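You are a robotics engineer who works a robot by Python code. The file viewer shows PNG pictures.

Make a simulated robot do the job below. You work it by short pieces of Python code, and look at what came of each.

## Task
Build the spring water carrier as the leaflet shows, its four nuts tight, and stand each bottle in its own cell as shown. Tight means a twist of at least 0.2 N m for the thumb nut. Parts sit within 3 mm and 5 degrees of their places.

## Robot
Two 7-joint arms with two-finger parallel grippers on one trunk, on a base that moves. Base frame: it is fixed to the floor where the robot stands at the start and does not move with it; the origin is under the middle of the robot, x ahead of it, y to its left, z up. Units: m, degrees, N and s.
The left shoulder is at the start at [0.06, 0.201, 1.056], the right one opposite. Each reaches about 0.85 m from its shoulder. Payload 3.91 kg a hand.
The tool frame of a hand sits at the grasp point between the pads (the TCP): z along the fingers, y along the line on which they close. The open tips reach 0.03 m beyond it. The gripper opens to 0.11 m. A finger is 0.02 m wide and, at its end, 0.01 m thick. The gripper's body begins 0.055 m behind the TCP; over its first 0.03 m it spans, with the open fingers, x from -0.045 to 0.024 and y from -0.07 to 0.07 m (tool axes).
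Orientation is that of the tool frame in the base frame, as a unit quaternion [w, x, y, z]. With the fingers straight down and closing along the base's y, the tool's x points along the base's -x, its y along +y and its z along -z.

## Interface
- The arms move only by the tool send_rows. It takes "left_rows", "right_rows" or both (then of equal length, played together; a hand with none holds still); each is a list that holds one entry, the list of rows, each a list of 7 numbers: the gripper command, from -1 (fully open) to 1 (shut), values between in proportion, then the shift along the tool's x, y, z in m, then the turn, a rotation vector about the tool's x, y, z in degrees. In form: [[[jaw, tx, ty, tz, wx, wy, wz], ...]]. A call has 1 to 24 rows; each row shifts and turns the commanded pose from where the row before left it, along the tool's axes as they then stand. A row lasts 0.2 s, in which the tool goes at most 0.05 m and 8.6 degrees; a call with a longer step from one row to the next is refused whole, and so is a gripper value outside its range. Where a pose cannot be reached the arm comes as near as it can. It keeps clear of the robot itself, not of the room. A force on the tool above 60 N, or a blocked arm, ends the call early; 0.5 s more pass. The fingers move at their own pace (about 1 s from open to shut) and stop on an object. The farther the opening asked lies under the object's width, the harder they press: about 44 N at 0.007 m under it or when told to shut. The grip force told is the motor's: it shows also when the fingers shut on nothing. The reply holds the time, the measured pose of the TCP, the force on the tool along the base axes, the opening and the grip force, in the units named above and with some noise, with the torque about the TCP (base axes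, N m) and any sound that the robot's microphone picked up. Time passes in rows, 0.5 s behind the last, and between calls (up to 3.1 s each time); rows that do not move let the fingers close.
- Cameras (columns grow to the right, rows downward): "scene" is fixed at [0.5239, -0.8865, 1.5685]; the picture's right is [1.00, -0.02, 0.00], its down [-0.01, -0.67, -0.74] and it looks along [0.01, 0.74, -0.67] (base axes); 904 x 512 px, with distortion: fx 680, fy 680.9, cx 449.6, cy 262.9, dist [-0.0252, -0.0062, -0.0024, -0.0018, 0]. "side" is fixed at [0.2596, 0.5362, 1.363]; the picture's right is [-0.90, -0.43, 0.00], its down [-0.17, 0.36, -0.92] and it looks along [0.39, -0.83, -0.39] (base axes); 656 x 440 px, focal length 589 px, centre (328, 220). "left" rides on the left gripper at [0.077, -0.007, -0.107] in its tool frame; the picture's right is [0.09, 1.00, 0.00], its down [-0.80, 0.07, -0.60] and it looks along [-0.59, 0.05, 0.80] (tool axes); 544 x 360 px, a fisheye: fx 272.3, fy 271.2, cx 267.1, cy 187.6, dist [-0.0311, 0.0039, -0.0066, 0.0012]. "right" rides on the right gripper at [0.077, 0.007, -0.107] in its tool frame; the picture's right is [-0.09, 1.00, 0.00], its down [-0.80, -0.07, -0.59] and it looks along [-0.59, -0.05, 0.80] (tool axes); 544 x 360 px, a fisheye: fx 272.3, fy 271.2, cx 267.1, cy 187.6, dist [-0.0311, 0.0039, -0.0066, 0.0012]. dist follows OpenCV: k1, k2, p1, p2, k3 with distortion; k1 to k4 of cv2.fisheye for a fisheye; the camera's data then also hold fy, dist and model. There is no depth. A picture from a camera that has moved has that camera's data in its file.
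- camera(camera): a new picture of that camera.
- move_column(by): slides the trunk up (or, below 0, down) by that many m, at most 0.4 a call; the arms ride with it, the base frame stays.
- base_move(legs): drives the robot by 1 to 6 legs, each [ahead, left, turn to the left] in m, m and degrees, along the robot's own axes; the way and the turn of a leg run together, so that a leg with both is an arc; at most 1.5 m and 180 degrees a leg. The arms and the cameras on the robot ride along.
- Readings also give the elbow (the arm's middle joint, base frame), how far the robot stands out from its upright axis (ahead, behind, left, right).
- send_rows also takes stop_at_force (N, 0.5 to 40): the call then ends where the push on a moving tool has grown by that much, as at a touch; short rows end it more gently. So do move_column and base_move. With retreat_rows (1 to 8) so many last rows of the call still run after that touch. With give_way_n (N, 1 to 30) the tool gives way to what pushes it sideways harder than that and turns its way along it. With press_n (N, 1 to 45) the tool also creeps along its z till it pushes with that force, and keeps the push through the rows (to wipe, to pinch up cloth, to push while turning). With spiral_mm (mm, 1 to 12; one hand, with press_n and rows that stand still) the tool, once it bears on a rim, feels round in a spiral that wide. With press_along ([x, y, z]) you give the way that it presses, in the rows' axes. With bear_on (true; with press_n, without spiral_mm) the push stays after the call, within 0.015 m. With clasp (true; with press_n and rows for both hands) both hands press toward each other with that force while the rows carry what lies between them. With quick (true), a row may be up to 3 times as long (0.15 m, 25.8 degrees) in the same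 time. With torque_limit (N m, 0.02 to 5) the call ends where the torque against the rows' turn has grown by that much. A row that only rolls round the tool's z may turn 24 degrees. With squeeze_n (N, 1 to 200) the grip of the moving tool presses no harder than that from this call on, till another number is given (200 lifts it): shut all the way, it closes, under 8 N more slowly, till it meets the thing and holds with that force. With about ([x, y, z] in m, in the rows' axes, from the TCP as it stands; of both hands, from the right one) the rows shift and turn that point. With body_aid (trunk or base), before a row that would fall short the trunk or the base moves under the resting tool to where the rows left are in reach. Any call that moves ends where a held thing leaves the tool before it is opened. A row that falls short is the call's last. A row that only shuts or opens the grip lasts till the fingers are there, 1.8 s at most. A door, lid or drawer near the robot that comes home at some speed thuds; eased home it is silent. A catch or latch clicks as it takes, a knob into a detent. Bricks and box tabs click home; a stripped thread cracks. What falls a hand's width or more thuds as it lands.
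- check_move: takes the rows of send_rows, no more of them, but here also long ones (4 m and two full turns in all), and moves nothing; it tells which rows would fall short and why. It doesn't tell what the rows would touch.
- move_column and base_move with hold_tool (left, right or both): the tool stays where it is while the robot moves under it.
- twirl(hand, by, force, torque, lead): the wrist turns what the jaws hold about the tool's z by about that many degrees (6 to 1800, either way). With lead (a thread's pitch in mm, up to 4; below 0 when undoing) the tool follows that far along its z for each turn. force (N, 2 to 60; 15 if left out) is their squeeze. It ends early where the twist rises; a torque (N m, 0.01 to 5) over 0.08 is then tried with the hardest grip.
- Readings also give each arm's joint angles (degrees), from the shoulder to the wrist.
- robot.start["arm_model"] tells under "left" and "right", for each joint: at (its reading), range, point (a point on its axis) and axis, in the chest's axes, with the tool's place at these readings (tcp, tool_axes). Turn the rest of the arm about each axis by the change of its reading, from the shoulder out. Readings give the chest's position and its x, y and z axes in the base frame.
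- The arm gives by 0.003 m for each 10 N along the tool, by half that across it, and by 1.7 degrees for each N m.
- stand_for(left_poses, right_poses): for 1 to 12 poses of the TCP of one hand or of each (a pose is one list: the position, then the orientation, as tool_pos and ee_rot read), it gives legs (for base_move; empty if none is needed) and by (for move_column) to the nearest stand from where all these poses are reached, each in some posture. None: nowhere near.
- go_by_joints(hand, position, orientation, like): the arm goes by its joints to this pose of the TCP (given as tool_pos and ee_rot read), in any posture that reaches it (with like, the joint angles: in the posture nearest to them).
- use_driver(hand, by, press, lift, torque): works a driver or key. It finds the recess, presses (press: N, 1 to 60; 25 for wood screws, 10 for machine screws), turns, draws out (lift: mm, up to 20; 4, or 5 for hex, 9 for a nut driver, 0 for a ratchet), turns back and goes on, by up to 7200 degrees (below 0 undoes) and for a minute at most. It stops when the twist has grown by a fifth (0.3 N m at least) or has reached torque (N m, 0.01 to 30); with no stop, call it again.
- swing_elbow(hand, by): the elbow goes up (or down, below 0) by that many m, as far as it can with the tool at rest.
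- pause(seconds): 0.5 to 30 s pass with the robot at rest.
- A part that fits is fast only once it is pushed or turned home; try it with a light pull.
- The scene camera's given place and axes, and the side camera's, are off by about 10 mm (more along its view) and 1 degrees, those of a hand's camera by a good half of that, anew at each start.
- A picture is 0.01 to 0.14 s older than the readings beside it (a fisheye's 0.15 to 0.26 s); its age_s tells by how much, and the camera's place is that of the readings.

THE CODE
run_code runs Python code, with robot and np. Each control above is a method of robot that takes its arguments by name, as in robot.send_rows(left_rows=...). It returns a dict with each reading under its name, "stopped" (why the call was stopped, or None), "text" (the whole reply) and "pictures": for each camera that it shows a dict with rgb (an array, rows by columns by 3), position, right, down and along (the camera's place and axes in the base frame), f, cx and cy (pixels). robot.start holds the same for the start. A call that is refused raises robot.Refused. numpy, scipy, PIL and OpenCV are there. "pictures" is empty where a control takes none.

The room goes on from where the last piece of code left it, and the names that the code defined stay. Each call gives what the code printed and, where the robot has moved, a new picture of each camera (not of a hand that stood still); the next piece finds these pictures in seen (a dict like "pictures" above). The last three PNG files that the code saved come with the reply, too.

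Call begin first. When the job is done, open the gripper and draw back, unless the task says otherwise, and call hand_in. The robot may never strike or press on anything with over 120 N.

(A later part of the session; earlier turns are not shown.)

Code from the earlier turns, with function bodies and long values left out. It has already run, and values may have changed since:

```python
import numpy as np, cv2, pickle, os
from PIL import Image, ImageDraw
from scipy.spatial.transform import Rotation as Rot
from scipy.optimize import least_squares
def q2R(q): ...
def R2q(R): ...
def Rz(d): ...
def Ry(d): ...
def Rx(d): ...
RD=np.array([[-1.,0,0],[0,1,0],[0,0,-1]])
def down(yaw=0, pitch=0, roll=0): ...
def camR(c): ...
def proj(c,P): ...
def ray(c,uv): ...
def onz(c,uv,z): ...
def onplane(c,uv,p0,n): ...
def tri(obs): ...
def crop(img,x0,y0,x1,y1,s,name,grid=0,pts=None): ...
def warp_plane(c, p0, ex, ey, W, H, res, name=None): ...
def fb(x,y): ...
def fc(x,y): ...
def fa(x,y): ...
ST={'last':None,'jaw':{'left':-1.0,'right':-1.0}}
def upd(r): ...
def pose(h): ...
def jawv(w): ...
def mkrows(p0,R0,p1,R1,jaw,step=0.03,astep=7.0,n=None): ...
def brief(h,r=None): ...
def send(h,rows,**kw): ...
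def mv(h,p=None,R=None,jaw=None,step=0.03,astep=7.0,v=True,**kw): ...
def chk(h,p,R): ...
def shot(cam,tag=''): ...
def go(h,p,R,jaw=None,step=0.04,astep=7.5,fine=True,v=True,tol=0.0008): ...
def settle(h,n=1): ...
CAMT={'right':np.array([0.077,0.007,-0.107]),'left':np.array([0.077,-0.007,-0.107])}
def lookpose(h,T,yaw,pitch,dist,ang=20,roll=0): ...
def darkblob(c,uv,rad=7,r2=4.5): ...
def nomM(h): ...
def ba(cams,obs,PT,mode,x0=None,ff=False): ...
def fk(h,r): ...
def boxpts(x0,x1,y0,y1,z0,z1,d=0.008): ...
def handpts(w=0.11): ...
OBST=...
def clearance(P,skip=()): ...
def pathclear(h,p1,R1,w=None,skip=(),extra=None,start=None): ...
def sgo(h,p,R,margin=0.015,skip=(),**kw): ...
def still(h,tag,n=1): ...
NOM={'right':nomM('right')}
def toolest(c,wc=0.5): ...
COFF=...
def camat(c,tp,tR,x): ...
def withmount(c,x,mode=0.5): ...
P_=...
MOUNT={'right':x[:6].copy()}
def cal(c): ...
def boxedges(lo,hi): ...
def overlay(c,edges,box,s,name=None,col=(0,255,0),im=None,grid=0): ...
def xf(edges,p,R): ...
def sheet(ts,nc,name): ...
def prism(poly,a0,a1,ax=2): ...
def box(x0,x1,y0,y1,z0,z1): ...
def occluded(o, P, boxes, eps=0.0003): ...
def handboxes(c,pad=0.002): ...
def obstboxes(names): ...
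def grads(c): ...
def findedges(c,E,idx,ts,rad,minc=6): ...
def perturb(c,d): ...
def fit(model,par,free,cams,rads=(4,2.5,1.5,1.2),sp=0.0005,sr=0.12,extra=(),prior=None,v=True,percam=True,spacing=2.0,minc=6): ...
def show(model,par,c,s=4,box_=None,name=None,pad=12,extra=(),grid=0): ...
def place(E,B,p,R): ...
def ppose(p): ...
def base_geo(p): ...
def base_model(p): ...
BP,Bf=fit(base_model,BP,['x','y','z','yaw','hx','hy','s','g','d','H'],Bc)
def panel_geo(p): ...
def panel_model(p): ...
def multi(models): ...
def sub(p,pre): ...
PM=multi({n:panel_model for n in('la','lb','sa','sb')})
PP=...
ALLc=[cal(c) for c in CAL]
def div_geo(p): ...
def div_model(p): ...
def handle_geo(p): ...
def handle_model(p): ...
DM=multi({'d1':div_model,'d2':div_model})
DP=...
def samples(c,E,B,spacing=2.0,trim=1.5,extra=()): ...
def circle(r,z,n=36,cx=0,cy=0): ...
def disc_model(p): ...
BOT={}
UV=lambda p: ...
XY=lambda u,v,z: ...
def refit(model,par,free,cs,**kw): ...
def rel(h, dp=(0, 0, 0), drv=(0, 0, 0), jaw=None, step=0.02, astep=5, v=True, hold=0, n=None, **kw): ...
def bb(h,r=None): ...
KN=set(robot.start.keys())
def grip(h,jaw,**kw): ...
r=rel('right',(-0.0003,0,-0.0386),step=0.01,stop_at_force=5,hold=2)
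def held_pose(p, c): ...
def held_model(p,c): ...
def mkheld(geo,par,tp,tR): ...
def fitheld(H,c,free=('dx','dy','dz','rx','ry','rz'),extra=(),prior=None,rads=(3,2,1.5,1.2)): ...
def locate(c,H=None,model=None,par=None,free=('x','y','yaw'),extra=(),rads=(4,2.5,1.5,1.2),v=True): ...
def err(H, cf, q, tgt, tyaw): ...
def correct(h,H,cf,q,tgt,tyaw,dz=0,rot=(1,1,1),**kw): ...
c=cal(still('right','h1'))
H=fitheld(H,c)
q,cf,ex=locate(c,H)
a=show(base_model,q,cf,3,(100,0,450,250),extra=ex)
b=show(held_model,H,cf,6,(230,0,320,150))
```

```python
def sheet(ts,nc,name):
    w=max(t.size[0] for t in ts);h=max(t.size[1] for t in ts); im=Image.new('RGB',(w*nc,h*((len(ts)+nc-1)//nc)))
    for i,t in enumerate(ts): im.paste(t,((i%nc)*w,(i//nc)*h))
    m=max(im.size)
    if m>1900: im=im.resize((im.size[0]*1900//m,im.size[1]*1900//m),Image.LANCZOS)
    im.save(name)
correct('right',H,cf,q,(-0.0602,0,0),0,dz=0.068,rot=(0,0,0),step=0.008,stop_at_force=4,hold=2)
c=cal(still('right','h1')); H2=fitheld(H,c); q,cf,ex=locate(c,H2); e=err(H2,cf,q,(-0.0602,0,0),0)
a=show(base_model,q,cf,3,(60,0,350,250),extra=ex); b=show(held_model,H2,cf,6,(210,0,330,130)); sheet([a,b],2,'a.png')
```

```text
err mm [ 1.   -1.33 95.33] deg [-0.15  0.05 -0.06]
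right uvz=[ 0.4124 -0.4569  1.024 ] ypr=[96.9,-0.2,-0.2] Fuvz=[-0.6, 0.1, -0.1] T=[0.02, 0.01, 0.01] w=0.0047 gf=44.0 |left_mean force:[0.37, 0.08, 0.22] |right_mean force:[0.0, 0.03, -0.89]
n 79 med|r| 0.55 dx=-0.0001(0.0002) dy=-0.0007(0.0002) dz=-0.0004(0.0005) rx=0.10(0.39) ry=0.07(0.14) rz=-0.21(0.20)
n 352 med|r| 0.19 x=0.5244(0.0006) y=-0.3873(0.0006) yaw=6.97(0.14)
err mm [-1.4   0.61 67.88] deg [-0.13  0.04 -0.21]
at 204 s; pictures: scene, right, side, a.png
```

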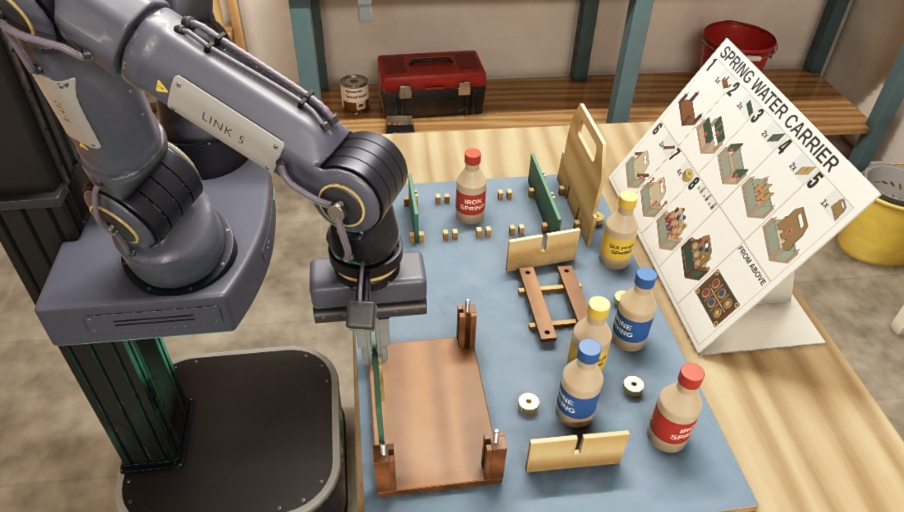

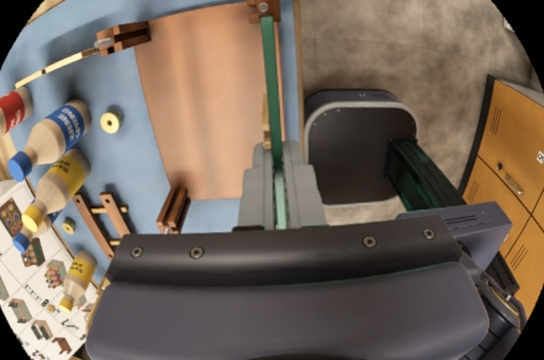

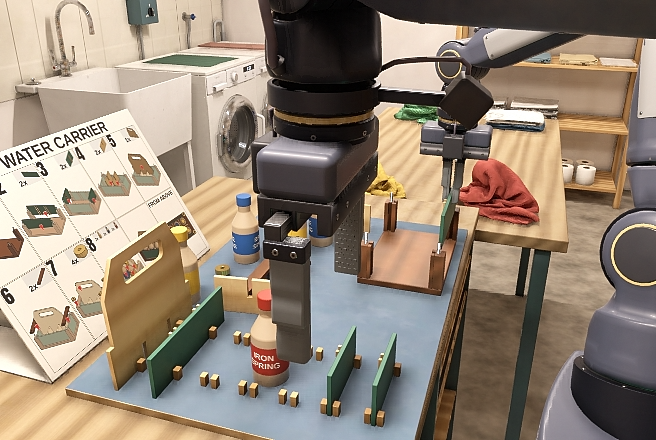

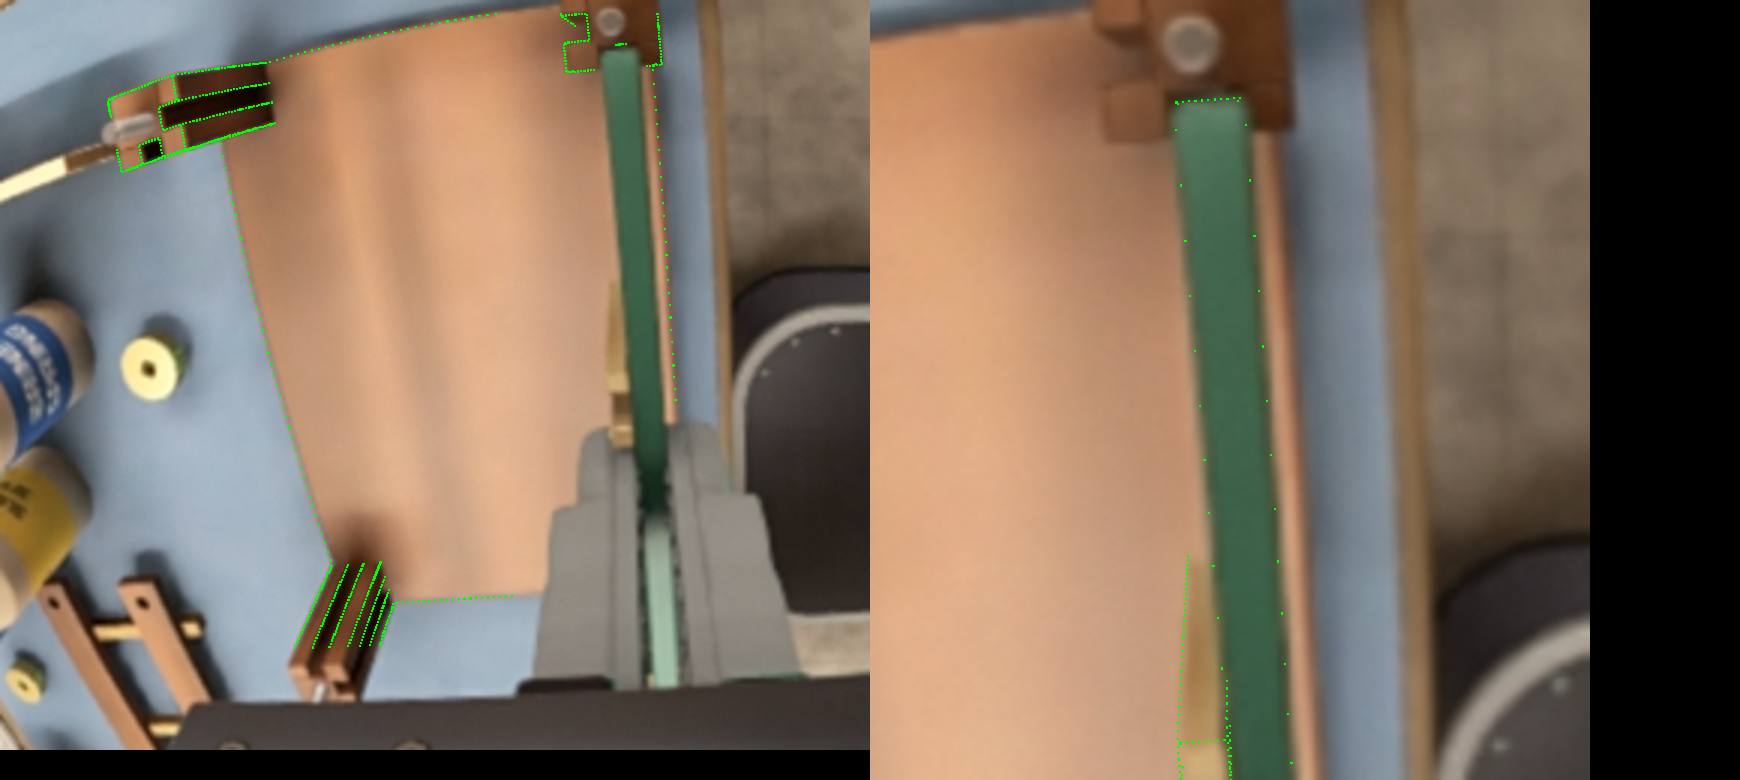

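```python
H=H2
for i in range(3):
    correct('right',H,cf,q,(-0.0602,0,0),0,dz=0.066,rot=(0,0,0),step=0.008,hold=2)
    c=cal(still('right','h1')); q,cf,ex=locate(c,H); print('   est',UV(c['ep']),'fk',UV(c['fk'][0]))
e=err(H,cf,q,(-0.0602,0,0),0)
```

```text
err mm [-1.4   0.61 67.88] deg [-0.13  0.04 -0.21]
right uvz=[ 0.4138 -0.4593  1.0213] ypr=[96.9,-0.2,-0.2] Fuvz=[-0.8, 0.4, 0.1] T=[-0.02, -0.01, 0.01] w=0.0047 gf=44.0 |left_mean force:[0.03, 0.23, -0.1] |right_mean force:[0.02, 0.07, -0.93]
n 344 med|r| 0.19 x=0.5254(0.0006) y=-0.3878(0.0006) yaw=6.87(0.14)
   est [ 0.4139 -0.458   1.0214] fk [ 0.4102 -0.4569  1.0233]
err mm [-0.2  -0.01 65.61] deg [-0.12  0.05 -0.17]
right uvz=[ 0.414  -0.4598  1.0225] ypr=[96.9,-0.2,-0.2] Fuvz=[0.1, 0.1, -0.7] T=[0.0, 0.02, 0.01] w=0.0047 gf=44.2 |left_mean force:[0.53, -0.11, 0.22] |right_mean force:[-0.18, 0.41, -0.43]
n 331 med|r| 0.18 x=0.5241(0.0006) y=-0.3879(0.0006) yaw=6.96(0.14)
   est [ 0.4138 -0.4585  1.0223] fk [ 0.4117 -0.4573  1.0236]
err mm [ 0.83 -0.45 66.25] deg [-0.13  0.09 -0.2 ]
right uvz=[ 0.4131 -0.459   1.0217] ypr=[96.9,-0.2,-0.2] Fuvz=[-0.4, 0.8, -0.4] T=[-0.01, 0.02, 0.0] w=0.0047 gf=44.3 |left_mean force:[0.0, 0.42, 0.1] |right_mean force:[0.25, 0.26, -0.52]
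n 343 med|r| 0.18 x=0.5245(0.0006) y=-0.3884(0.0006) yaw=6.92(0.14)
   est [ 0.4133 -0.4583  1.0216] fk [ 0.4109 -0.4572  1.0239]
err mm [ 0.17  0.23 65.88] deg [-0.15  0.06 -0.18]
at 207 s; pictures: scene, side
```

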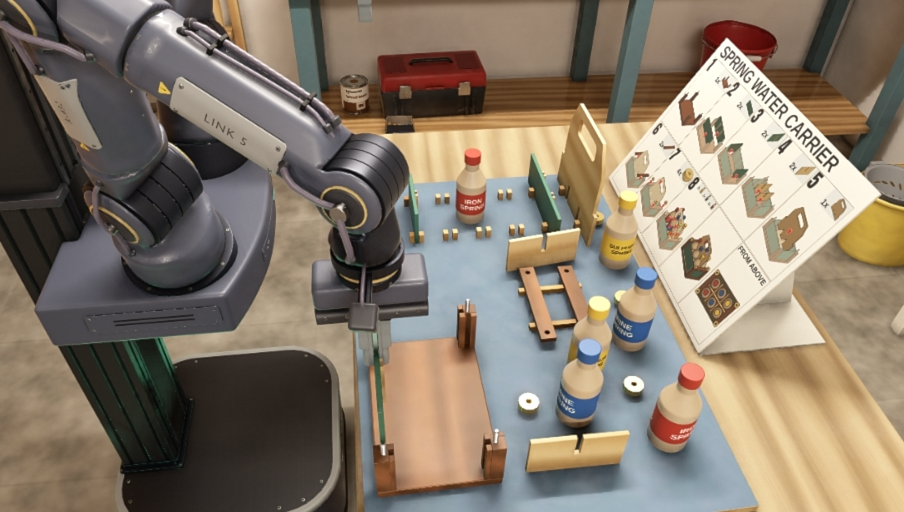

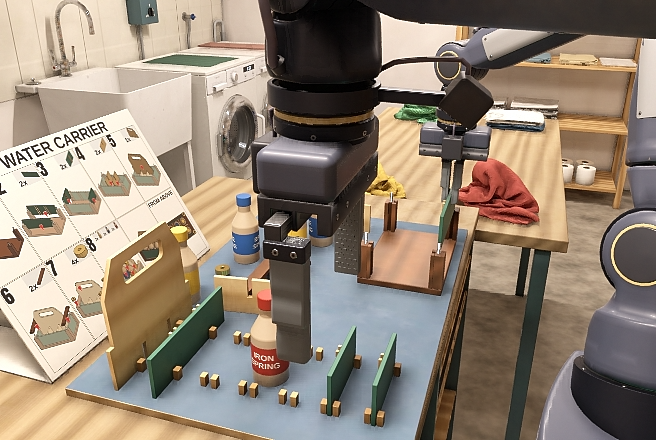

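```python
r=rel('right',(0,0,-0.014),step=0.002,stop_at_force=3,hold=2)
c=cal(still('right','h1')); q,cf,ex=locate(c,H); e=err(H,cf,q,(-0.0602,0,0),0)
```

```text
right uvz=[ 0.4134 -0.4589  1.0187] ypr=[96.8,0.1,-0.3] Fuvz=[-0.6, -0.9, -0.3] T=[-0.05, -0.01, -0.01] w=0.0047 gf=44.1 STOP:stopped in row 5 (right hand): the force on the tool changed by as much as was asked; the commanded pose now lies on the row's line, as far along as the tool got |stopped in row 5 (right hand):the force on the tool changed by as much as was asked; the commanded pose now lies on the row's line, as far along as the tool got
n 329 med|r| 0.20 x=0.5252(0.0006) y=-0.3880(0.0006) yaw=6.96(0.14)
err mm [ 0.22  0.84 63.26] deg [ 0.21 -0.03 -0.29]
at 209 s; pictures: scene, right, side
```

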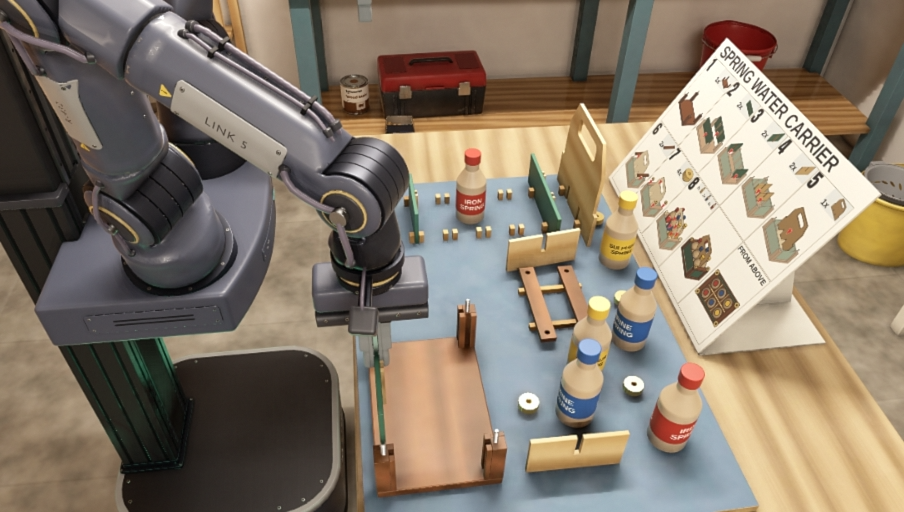

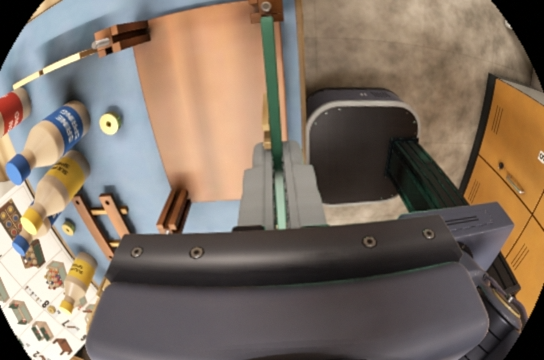

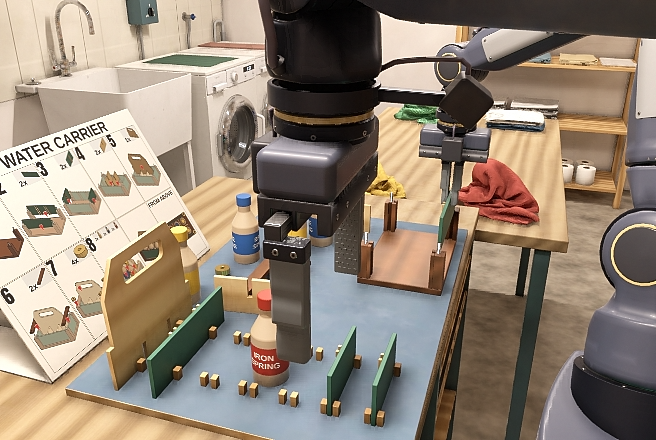

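```python
KN|={'left_mean force','right_mean force'}
def bb(h,r=None):
    r=r or ST['last']; R=q2R(r[h+'_ee_rot']); e=Rot.from_matrix(R@RD.T).as_euler('ZYX',degrees=True)
    F=r.get(h+'_mean force',r[h+'_ft_force'])
    s=f"{h} uvz={UV(r[h+'_tool_pos'])} ypr=[{e[0]:.1f},{-e[1]:.1f},{e[2]:.1f}] Fuvz={UV(F).round(1).tolist()} T={UV(r[h+'_ft_torque']).round(2).tolist()} w={r[h+'_gripper_width']} gf={r[h+'_finger_force']}"
    if r.get('stopped'): s+=' STOP:'+str(r['stopped'])[:110]
    for k in r:
        if k not in KN and not k.endswith("tool's z of") and not k.startswith('stopped'): s+=f' |{k}:{r[k]}'
    return s
def servo(h,H,tgt,tyaw,dz,tol=0.0003,atol=0.15,n=6,refit_held=False,**kw):
    for i in range(n):
        c=cal(still(h,'sv'))
        if refit_held and i==0: H=fitheld(H,c)
        q,cf,ex=locate(c,H,v=False,**kw); e,rv,RB,P=err(H,cf,q,tgt,tyaw)
        if max(abs(e[0]),abs(e[1]))<tol and abs(e[2]-dz)<0.0012 and abs(rv[2])<atol and max(abs(rv[:2]))<0.3: break
        if i==n-1: break
        rv=rv*np.array([abs(rv[0])>0.2,abs(rv[1])>0.2,abs(rv[2])>0.1]); dR=Rot.from_rotvec(-RB@rv,degrees=True).as_matrix()
        newp=P-RB@e+[0,0,dz]+dR@(cf['ep']-P)
        r=rel(h,UV(newp-cf['ep']),UV(-RB@rv),step=0.008,v=False,stop_at_force=3,hold=2)
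        if r['stopped']: print(bb(h)); break
    return H,q,cf,ex
rel('right',(0,0,0.003),hold=2)
H,q,cf,ex=servo('right',H,(-0.0602,-0.0002,0),0,0.0655,refit_held=True)
a=show(base_model,q,cf,10,(235,0,295,50),extra=ex); b=show(held_model,H,cf,10,(235,0,295,50)); sheet([a,b],2,'a.png')
```

```text
right uvz=[ 0.4145 -0.4592  1.0213] ypr=[96.8,0.1,-0.3] Fuvz=[-0.1, -0.3, -0.2] T=[-0.03, 0.0, -0.03] w=0.0047 gf=43.5
n 81 med|r| 0.57 dx=-0.0001(0.0002) dy=-0.0007(0.0002) dz=-0.0004(0.0005) rx=0.12(0.39) ry=0.11(0.14) rz=-0.27(0.21)
err mm [-0.54  0.73 65.97] deg [ 0.3   0.04 -0.37]
err mm [ 0.47 -0.09 66.05] deg [-0.23  0.23  0.12]
err mm [-0.6  -0.07 65.22] deg [-0.21  0.22  0.17]
err mm [ 0.27  0.3  65.22] deg [ 0.28 -0.32 -0.34]
err mm [-0.13 -0.34 65.31] deg [-0.17  0.3   0.14]
err mm [ 0.39  0.23 65.85] deg [-0.25 -0.07  0.11]
at 217 s; pictures: scene, side, a.png
```

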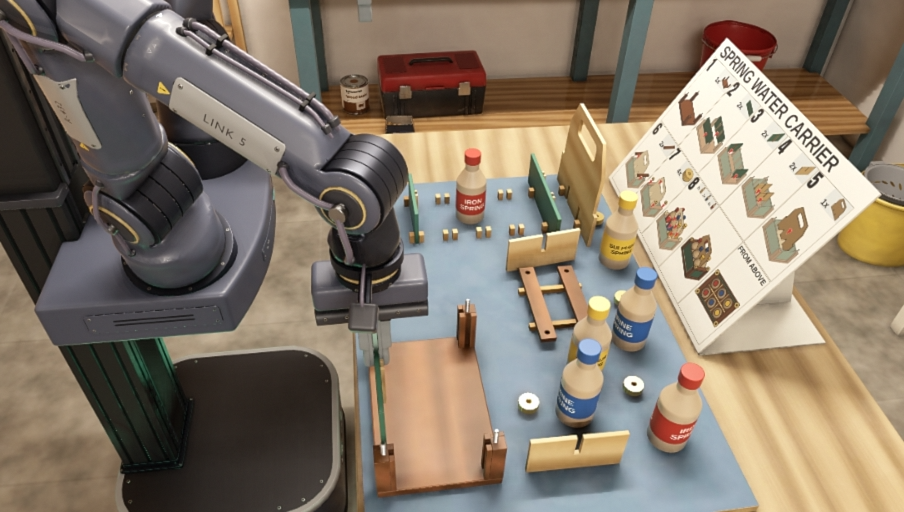

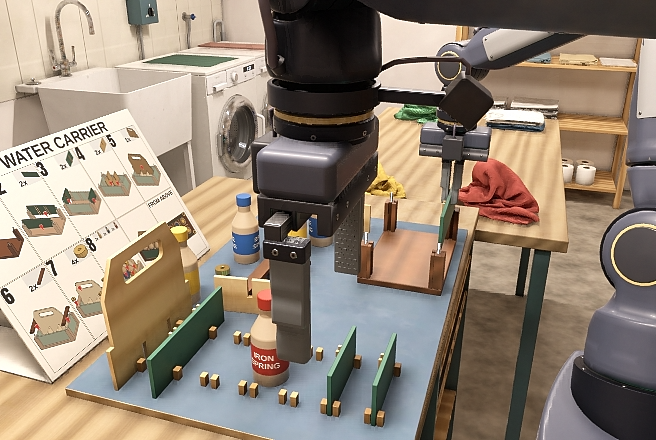

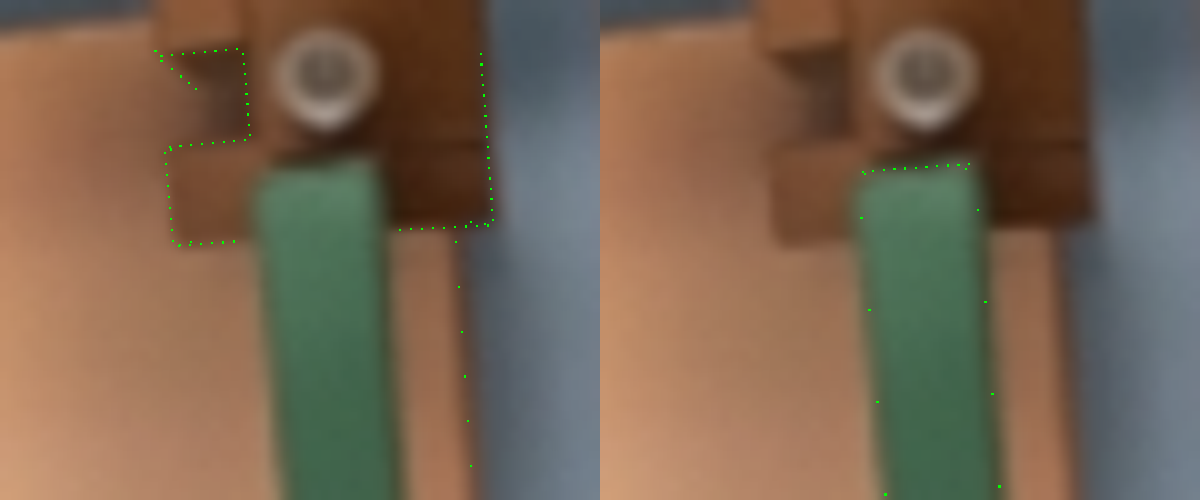

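```python
r=rel('right',(-0.0001,-0.0002,-0.014),step=0.002,stop_at_force=3,hold=2)
c=cal(still('right','h1')); q,cf,ex=locate(c,H); e=err(H,cf,q,(-0.0602,0,0),0)
```

```text
right uvz=[ 0.4134 -0.4583  1.0196] ypr=[97.3,-0.3,-0.3] Fuvz=[-0.1, -0.8, 0.6] T=[-0.06, 0.02, -0.02] w=0.0047 gf=44.1 STOP:stopped in row 4 (right hand): the force on the tool changed by as much as was asked; the commanded pose now l
n 330 med|r| 0.21 x=0.5247(0.0006) y=-0.3872(0.0006) yaw=6.83(0.14)
err mm [ 0.37 -0.72 63.06] deg [-0.14  0.01  0.12]
at 219 s; pictures: scene, side
```

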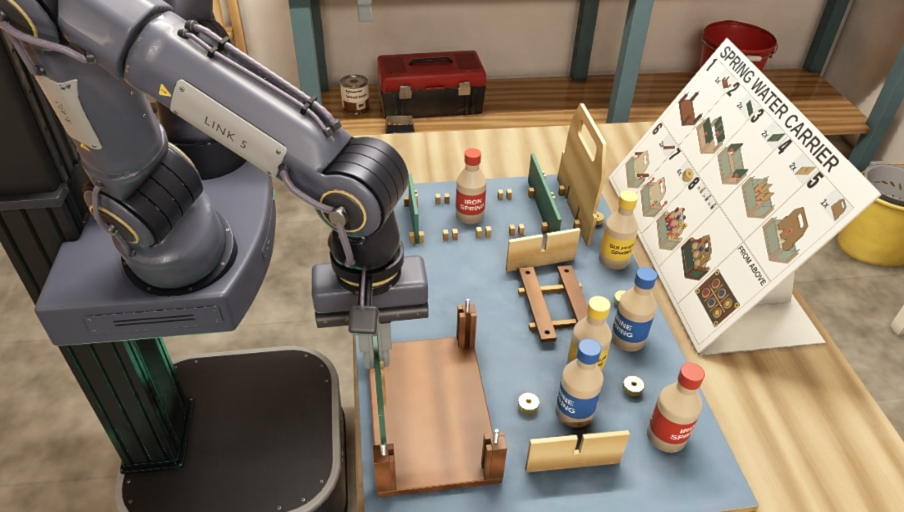

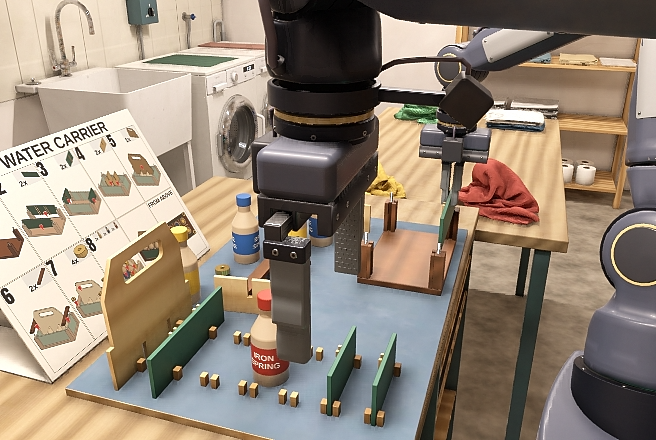

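```python
def ft(h,n=4):
    Fs=[];Ts=[]
    for i in range(n):
        r=upd(robot.pause(seconds=0.5)); Fs.append(r.get(h+'_mean force',r[h+'_ft_force'])); Ts.append(r[h+'_ft_torque'])
    F,T=UV(np.mean(Fs,0)),UV(np.mean(Ts,0)); print('F',F.round(2),'T',T.round(3),'z',r[h+'_tool_pos'][2]); return F,T
ft('right')
rel('right',(0,0,-0.0015),hold=2); ft('right')
c=cal(still('right','h1')); H2=fitheld(H,c); q,cf,ex=locate(c,H2); e=err(H2,cf,q,(-0.0602,0,0),0)
cs=shot('scene'); cd=shot('side')
sheet([crop(c,235,0,295,50,10,None),crop(cs,360,420,410,470,10,None),crop(cd,420,190,470,270,7,None)],3,'a.png')
```

```text
F [-0.54 -0.03  0.52] T [-0.078  0.042 -0.052] z 1.02
right uvz=[ 0.4128 -0.4597  1.018 ] ypr=[97.2,0.4,-0.3] Fuvz=[-1.0, -1.2, 2.3] T=[0.19, 0.08, -0.07] w=0.0047 gf=43.6
F [-0.49 -2.08  2.2 ] T [ 0.097  0.051 -0.038] z 1.0179
n 81 med|r| 0.60 dx=-0.0001(0.0001) dy=-0.0007(0.0002) dz=-0.0005(0.0005) rx=0.14(0.39) ry=0.14(0.14) rz=-0.30(0.19)
n 329 med|r| 0.20 x=0.5241(0.0006) y=-0.3874(0.0006) yaw=6.98(0.14)
err mm [-0.   -0.39 62.03] deg [ 0.37  0.03 -0.05]
at 224 s; pictures: scene, side, a.png
```

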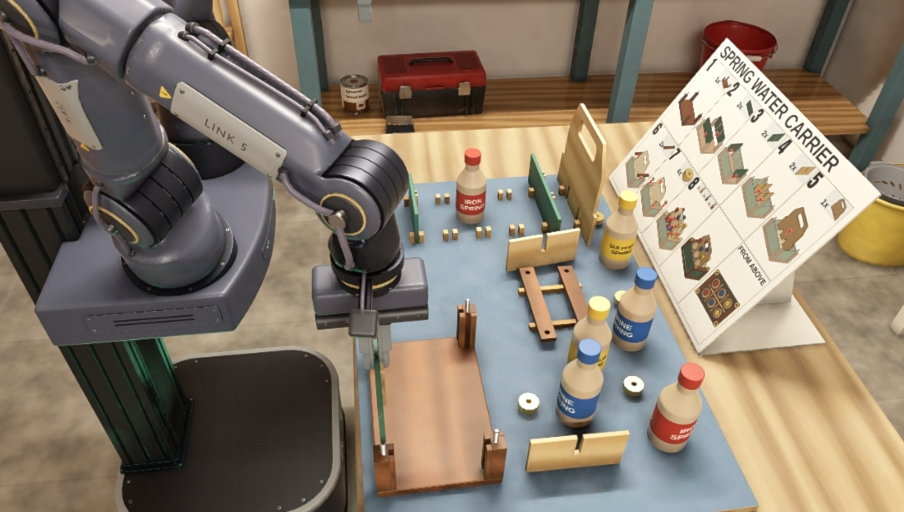

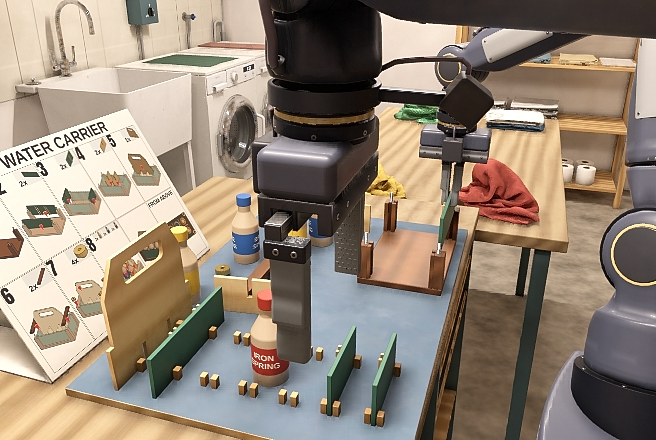

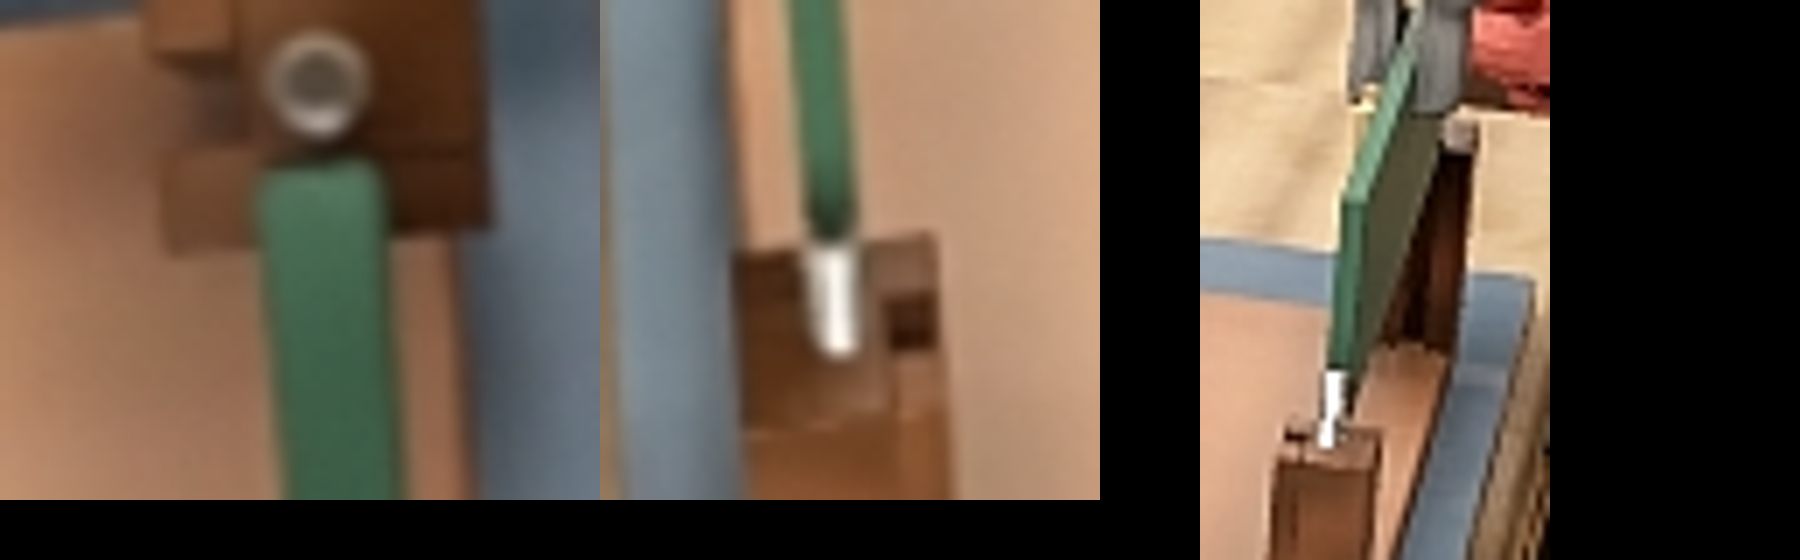

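```python
P,R=held_pose(H2,cf); B,RB=ppose(q); ztop=P[2]+0.0595
w=warp_plane(cf,B*[1,1,0]+[0,0,ztop]+RB@np.array([-0.0602-0.012,-0.105,0]),RB[:,0],RB[:,1],240,1400,0.0001)
g=w.astype(float); s=g[...,1]-g[...,0]
for j in range(160,1400,80):
    pr=cv2.GaussianBlur(s[j-30:j+30].mean(0)[None],(0,0),2)[0]; d=np.gradient(pr); a=d[70:120].argmax()+70; b=d[120:170].argmin()+120
    print('v %.3f  left %.2f right %.2f  mid %.2f width %.2f'%(-0.105+j*1e-4,a/10-12,b/10-12,(a+b)/20-12,(b-a)/10))
Image.fromarray(w.transpose(1,0,2)).save('a.png')
print(np.round(cf['eR'].T@(cf['position']-cf['ep']),4))
```

```text
v -0.089  left -2.90 right 2.80  mid -0.05 width 5.70
v -0.081  left -2.90 right 2.70  mid -0.10 width 5.60
v -0.073  left -2.90 right 2.70  mid -0.10 width 5.60
v -0.065  left -2.80 right 2.70  mid -0.05 width 5.50
v -0.057  left -2.90 right 2.60  mid -0.15 width 5.50
v -0.049  left -2.90 right 2.60  mid -0.15 width 5.50
v -0.041  left -2.80 right 2.60  mid -0.10 width 5.40
v -0.033  left -3.00 right 2.60  mid -0.20 width 5.60
v -0.025  left -2.80 right 2.60  mid -0.10 width 5.40
v -0.017  left -2.30 right 2.60  mid 0.15 width 4.90
v -0.009  left -2.60 right 2.00  mid -0.30 width 4.60
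v -0.001  left -3.30 right 3.00  mid -0.15 width 6.30
v 0.007  left -3.00 right 3.00  mid 0.00 width 6.00
v 0.015  left -3.40 right 3.00  mid -0.20 width 6.40
v 0.023  left -3.50 right 3.20  mid -0.15 width 6.70
v 0.031  left -3.30 right 3.10  mid -0.10 width 6.40
[ 0.0813  0.0007 -0.1153]
at 224 s; pictures: a.png
```

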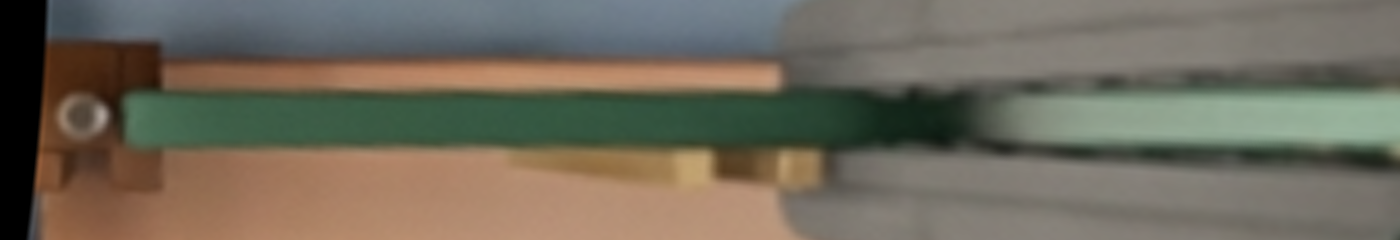

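```python
OBST.pop('la')
LS=[]
for p,y,pi,ro in [(XY(0.52,0.0,1.09),7,0,0),(XY(0.50,-0.08,1.07),-40,0,0),(XY(0.47,-0.12,1.06),-83,0,0),(XY(0.45,-0.22,1.04),-83,10,0),(XY(0.42,-0.285,1.01),-83,15,0)]:
    if sgo('left',p,down(y,pi,ro),margin=0.012): LS.append(still('left','lcal'))
print(ST['last']['left_elbow'],ST['last']['right_elbow'])
sheet([crop(c,0,0,544,250,1.7,None) for c in LS],2,'a.png')
```

```text
left p=[0.5139 0.064  1.0897] ypr=[7.0,0.1,-0.0] F=[0.2, -0.5, 0.5] T=[-0.02, 0.01, -0.01] w=0.1099 gf=0.1
left p=[ 0.5059 -0.0192  1.07  ] ypr=[-39.9,-0.2,-0.1] F=[0.9, -0.6, -0.2] T=[0.01, -0.04, -0.03] w=0.1099 gf=0.1
left p=[ 0.4825 -0.0623  1.0597] ypr=[-83.0,0.0,0.2] F=[-0.5, 1.1, 0.0] T=[0.01, 0.04, -0.03] w=0.1099 gf=0.0
left p=[ 0.4744 -0.1632  1.0418] ypr=[-83.0,9.7,-0.2] F=[0.0, 0.1, 0.6] T=[-0.01, 0.03, 0.02] w=0.1099 gf=0.0
left p=[ 0.4513 -0.2316  1.0086] ypr=[-83.0,15.3,-0.3] F=[-0.3, 0.4, -0.2] T=[0.01, 0.01, 0.02] w=0.1099 gf=0.1
[0.3305, 0.1072, 1.291] [0.2037, -0.3133, 1.3646]
at 236 s; pictures: scene, left, side, a.png
```

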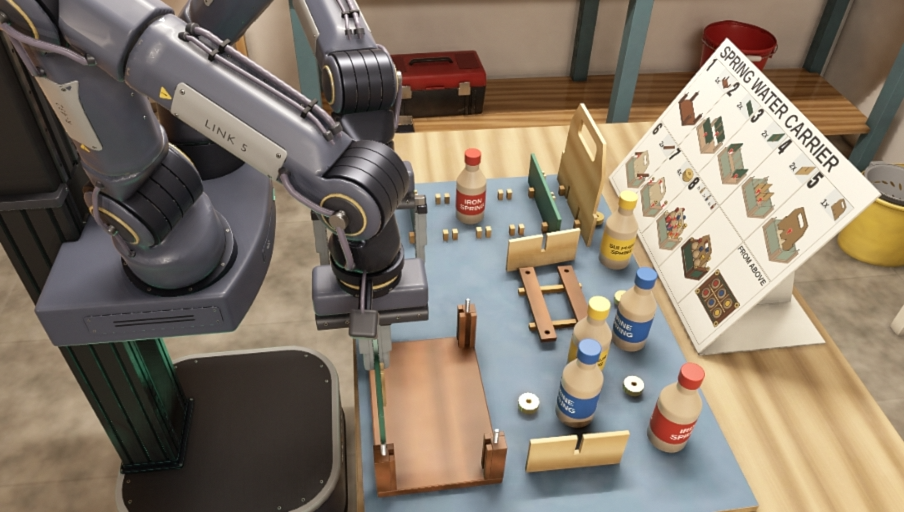

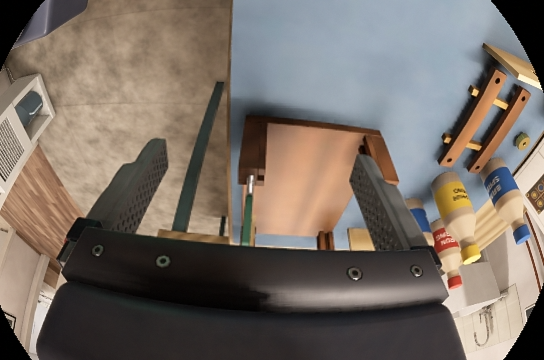

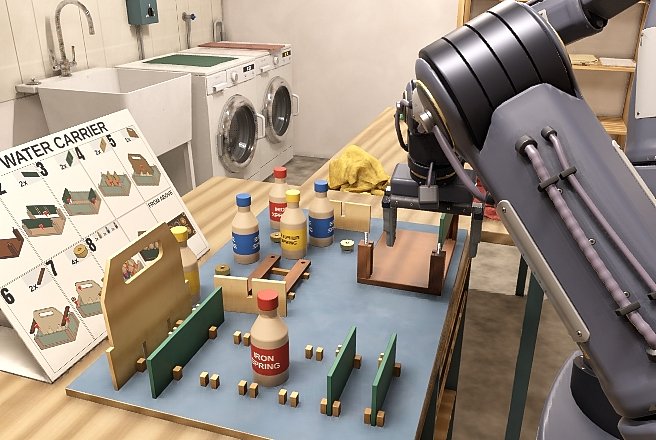

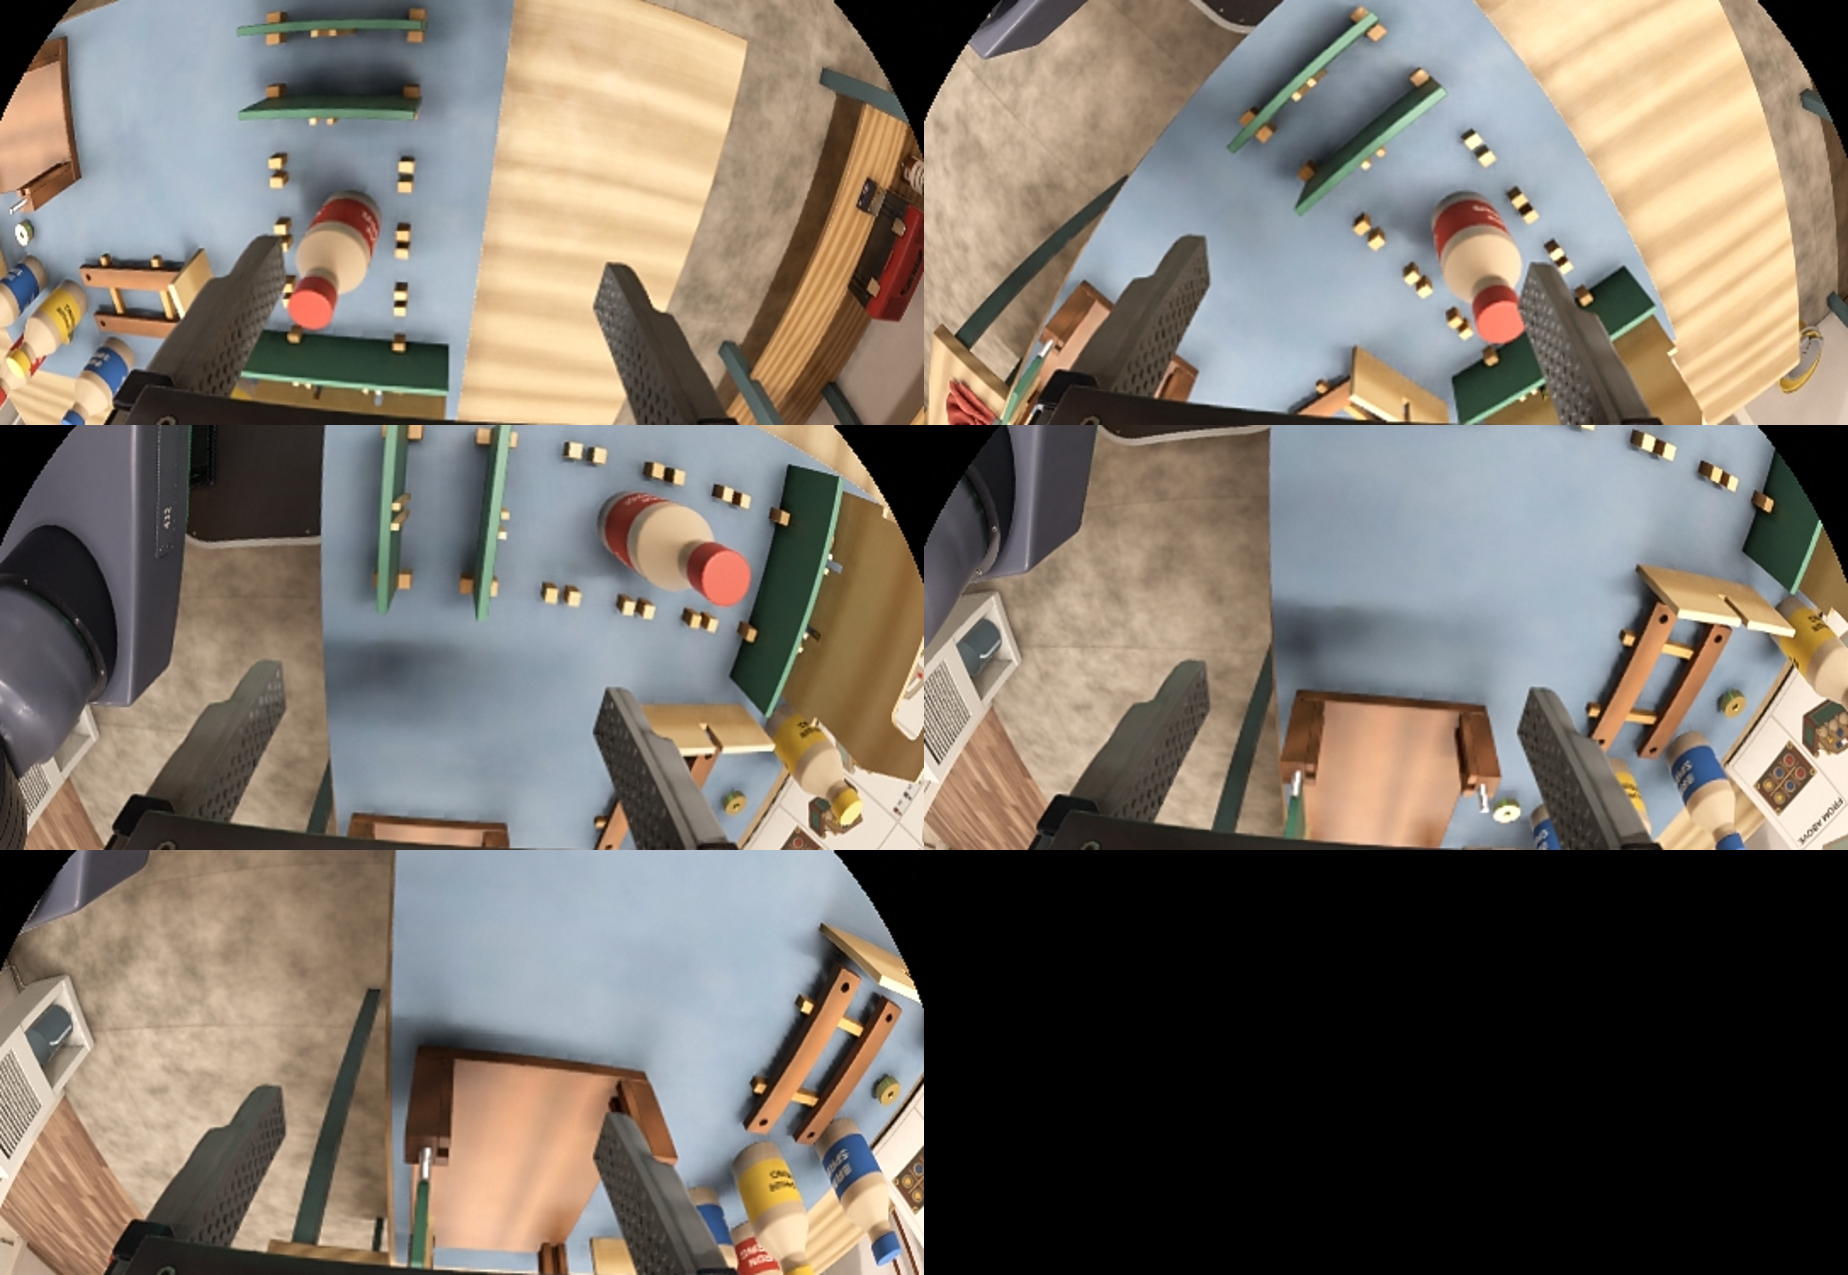

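```python
NOM['left']=nomM('left'); COFF['left']=np.mean([c['tR'].T@(c['position']-c['tp'])-CAMT['left'] for c in LS],0); print(COFF)
def bar_geo(p):
    B=[box(-p['W']/2,p['W']/2,-p['L']/2,p['L']/2,-p['T'],0)]
    return boxedges(*B[0])[:]+circle(p['hr'],0,12,0,.06)+circle(p['hr'],0,12,0,-.06),B
def bar_model(p): return place(*bar_geo(p),*ppose(p))
RP={'z':0.889,'W':.022,'L':.142,'T':.006,'hr':.0036}
for n in('b1','b2'):
    m=(P_[n+'a']+P_[n+'b'])/2; RP['x.'+n]=m[0];RP['y.'+n]=m[1];RP['yaw.'+n]=7
RM=multi({'b1':bar_model,'b2':bar_model})
RP,_=fit(RM,RP,['z','W','L','T','hr']+[a+'.'+n for n in('b1','b2') for a in('x','y','yaw')],[ALLc[i] for i in(0,2,6,7,8,10,12,15,17,19,21)],rads=(2,1.5,1.2),extra=obstboxes(['div1','yel1','yel1c']))
def world_model(p):
    L=[base_model(BP),DM(DP),RM(RP)]+[panel_model(sub(PP,n)) for n in('lb','sa','sb')]
    return np.concatenate([np.array(e) for e,b in L]),sum([b for e,b in L],[])
# left mount: start from finger corners
xm=np.zeros(6); c0=withmount(LS[0],xm)
fp=np.array([[.01,.055,.03],[-.01,.055,.03],[.01,-.055,.03],[-.01,-.055,.03]]); 
print(proj(c0,fp@c0['eR'].T+c0['ep']))
crop(LS[4],120,120,400,200,6,'a.png',grid=10,pts=proj(c0,fp@c0['eR'].T+c0['ep']))
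```

```text
{'right': array([0.0009, 0.0004, 0.0006]), 'left': array([-0.    ,  0.0002,  0.0008])}
n 3964 med|r| 0.15 z=0.8886(0.0006) W=0.0218(0.0001) L=0.1425(0.0003) T=0.0000(0.0001) hr=0.0036(0.0300) x.b1=0.6766(0.0003) y.b1=-0.2120(0.0002) yaw.b1=7.07(0.06) x.b2=0.7353(0.0003) y.b2=-0.2083(0.0002) yaw.b2=7.05(0.07)
[[361.2786 148.3548]
 [353.0748 175.98  ]
 [173.5738 133.6987]
 [176.352  163.0553]]
at 236 s; pictures: a.png
```

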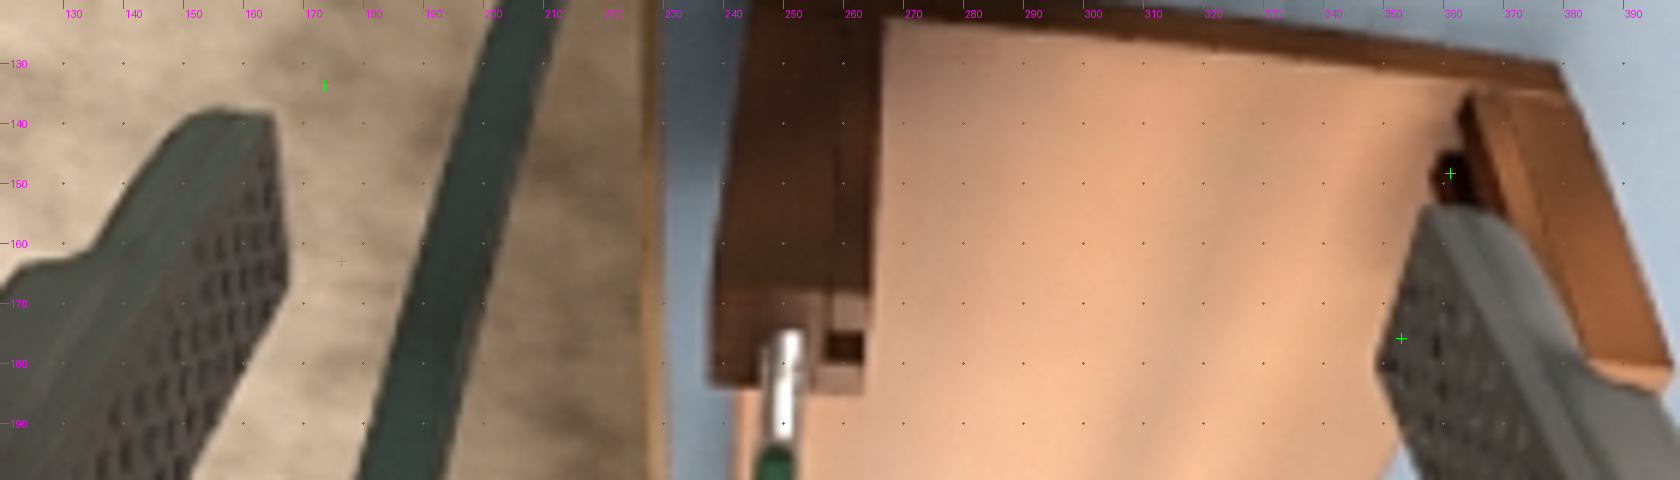

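```python
fuv=np.array([(357,153.5),(348.5,181),(165,138.3),(167.7,167.5)])
hob=[(4,'b1b',(497,80)),(4,'b1a',(449,160)),(4,'b2b',(522,98)),(4,'b2a',(477,167)),(3,'b1b',(435,114)),(3,'b2b',(467,123)),(3,'b2a',(429,190))]
def res(x):
    c0=withmount(LS[0],x); o=[(proj(c0,fp@c0['eR'].T+c0['ep'])-fuv).ravel()*2]
    for i,k,uv in hob: o.append(proj(withmount(LS[i],x),P_[k])[0]-uv)
    return np.concatenate(o+[x[:3]/0.008,x[3:]/0.015])
xm=least_squares(res,np.zeros(6),x_scale=0.001).x; print(xm[:3],np.degrees(xm[3:]),res(xm).round(1))
RP['T']=0.006
for it in range(3):
    cs=[withmount(c,xm) for c in LS]
    _,cf_=fit(world_model,{},[],cs,rads=(3,2,1.5,1.2),sp=0.002,sr=0.5,extra=obstboxes(['red1','red1c','handle','handle2','yel1','blue2'])+held_model(H2,cf)[1])
    # choose the mount that best explains the fitted views, with the finger corners
    def res2(x):
        c0=withmount(LS[0],x); o=[(proj(c0,fp@c0['eR'].T+c0['ep'])-fuv).ravel()/0.7]
        for c,f in zip(LS,cf_):
            pts=f['position']+ray(f,[(150,50),(400,50),(270,130),(150,200),(400,200)])*0.27
            o.append((proj(withmount(c,x),pts)-proj(f,pts)).ravel()/1.2)
        return np.concatenate(o+[x[:3]/0.008,x[3:]/0.015])
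    xm=least_squares(res2,xm,x_scale=0.001).x; print(xm[:3],np.degrees(xm[3:]),np.abs(res2(xm)).max())
MOUNT['left']=xm
cl=cal(LS[4]); ql,clf,ex=locate(cl,None,extra=held_model(H2,cf)[1])
# held wall as seen from the right camera, expressed via the base
Pw,Rw=held_pose(H2,cf); B,RB=ppose(q); Bl,RBl=ppose(ql); Pl=Bl+RBl@RB.T@(Pw-B); Rl=RBl@RB.T@Rw
mdl=lambda p: (np.concatenate([base_model(ql)[0],place(*panel_geo(H2),Pl,Rl)[0]]),base_model(ql)[1]+place(*panel_geo(H2),Pl,Rl)[1])
sheet([show(mdl,{},clf,10,(225,155,285,245)),crop(clf,225,155,285,245,10,None),show(world_model,{},cf_[2],2,(200,0,544,250))],3,'a.png')
```

```text
[0.001  0.0021 0.0048] [-0.0732  0.6605 -0.1196] [-0.1 -0.6 -0.2  0.3 -0.3 -0.3  0.7  0.6  0.4 -0.4 -0.1 -0.6  1.  -0.3 -0.3 -0.2 -0.2 -1.  -0.1  2.  -0.6  0.6  0.1  0.3  0.6 -0.1  0.8 -0.1]
n 2993 med|r| 0.20 
[0.0008 0.0038 0.003 ] [ 0.3592  0.1234 -0.199 ] 1.7239870522187013
n 2895 med|r| 0.19 
[0.001  0.0038 0.0029] [ 0.3191  0.1071 -0.2162] 1.8571043410664094
n 2907 med|r| 0.19 
[0.001  0.0038 0.0028] [ 0.3106  0.1081 -0.2227] 1.8887765788289408
n 194 med|r| 0.20 x=0.5248(0.0007) y=-0.3896(0.0006) yaw=6.65(0.19)
at 236 s; pictures: a.png
```

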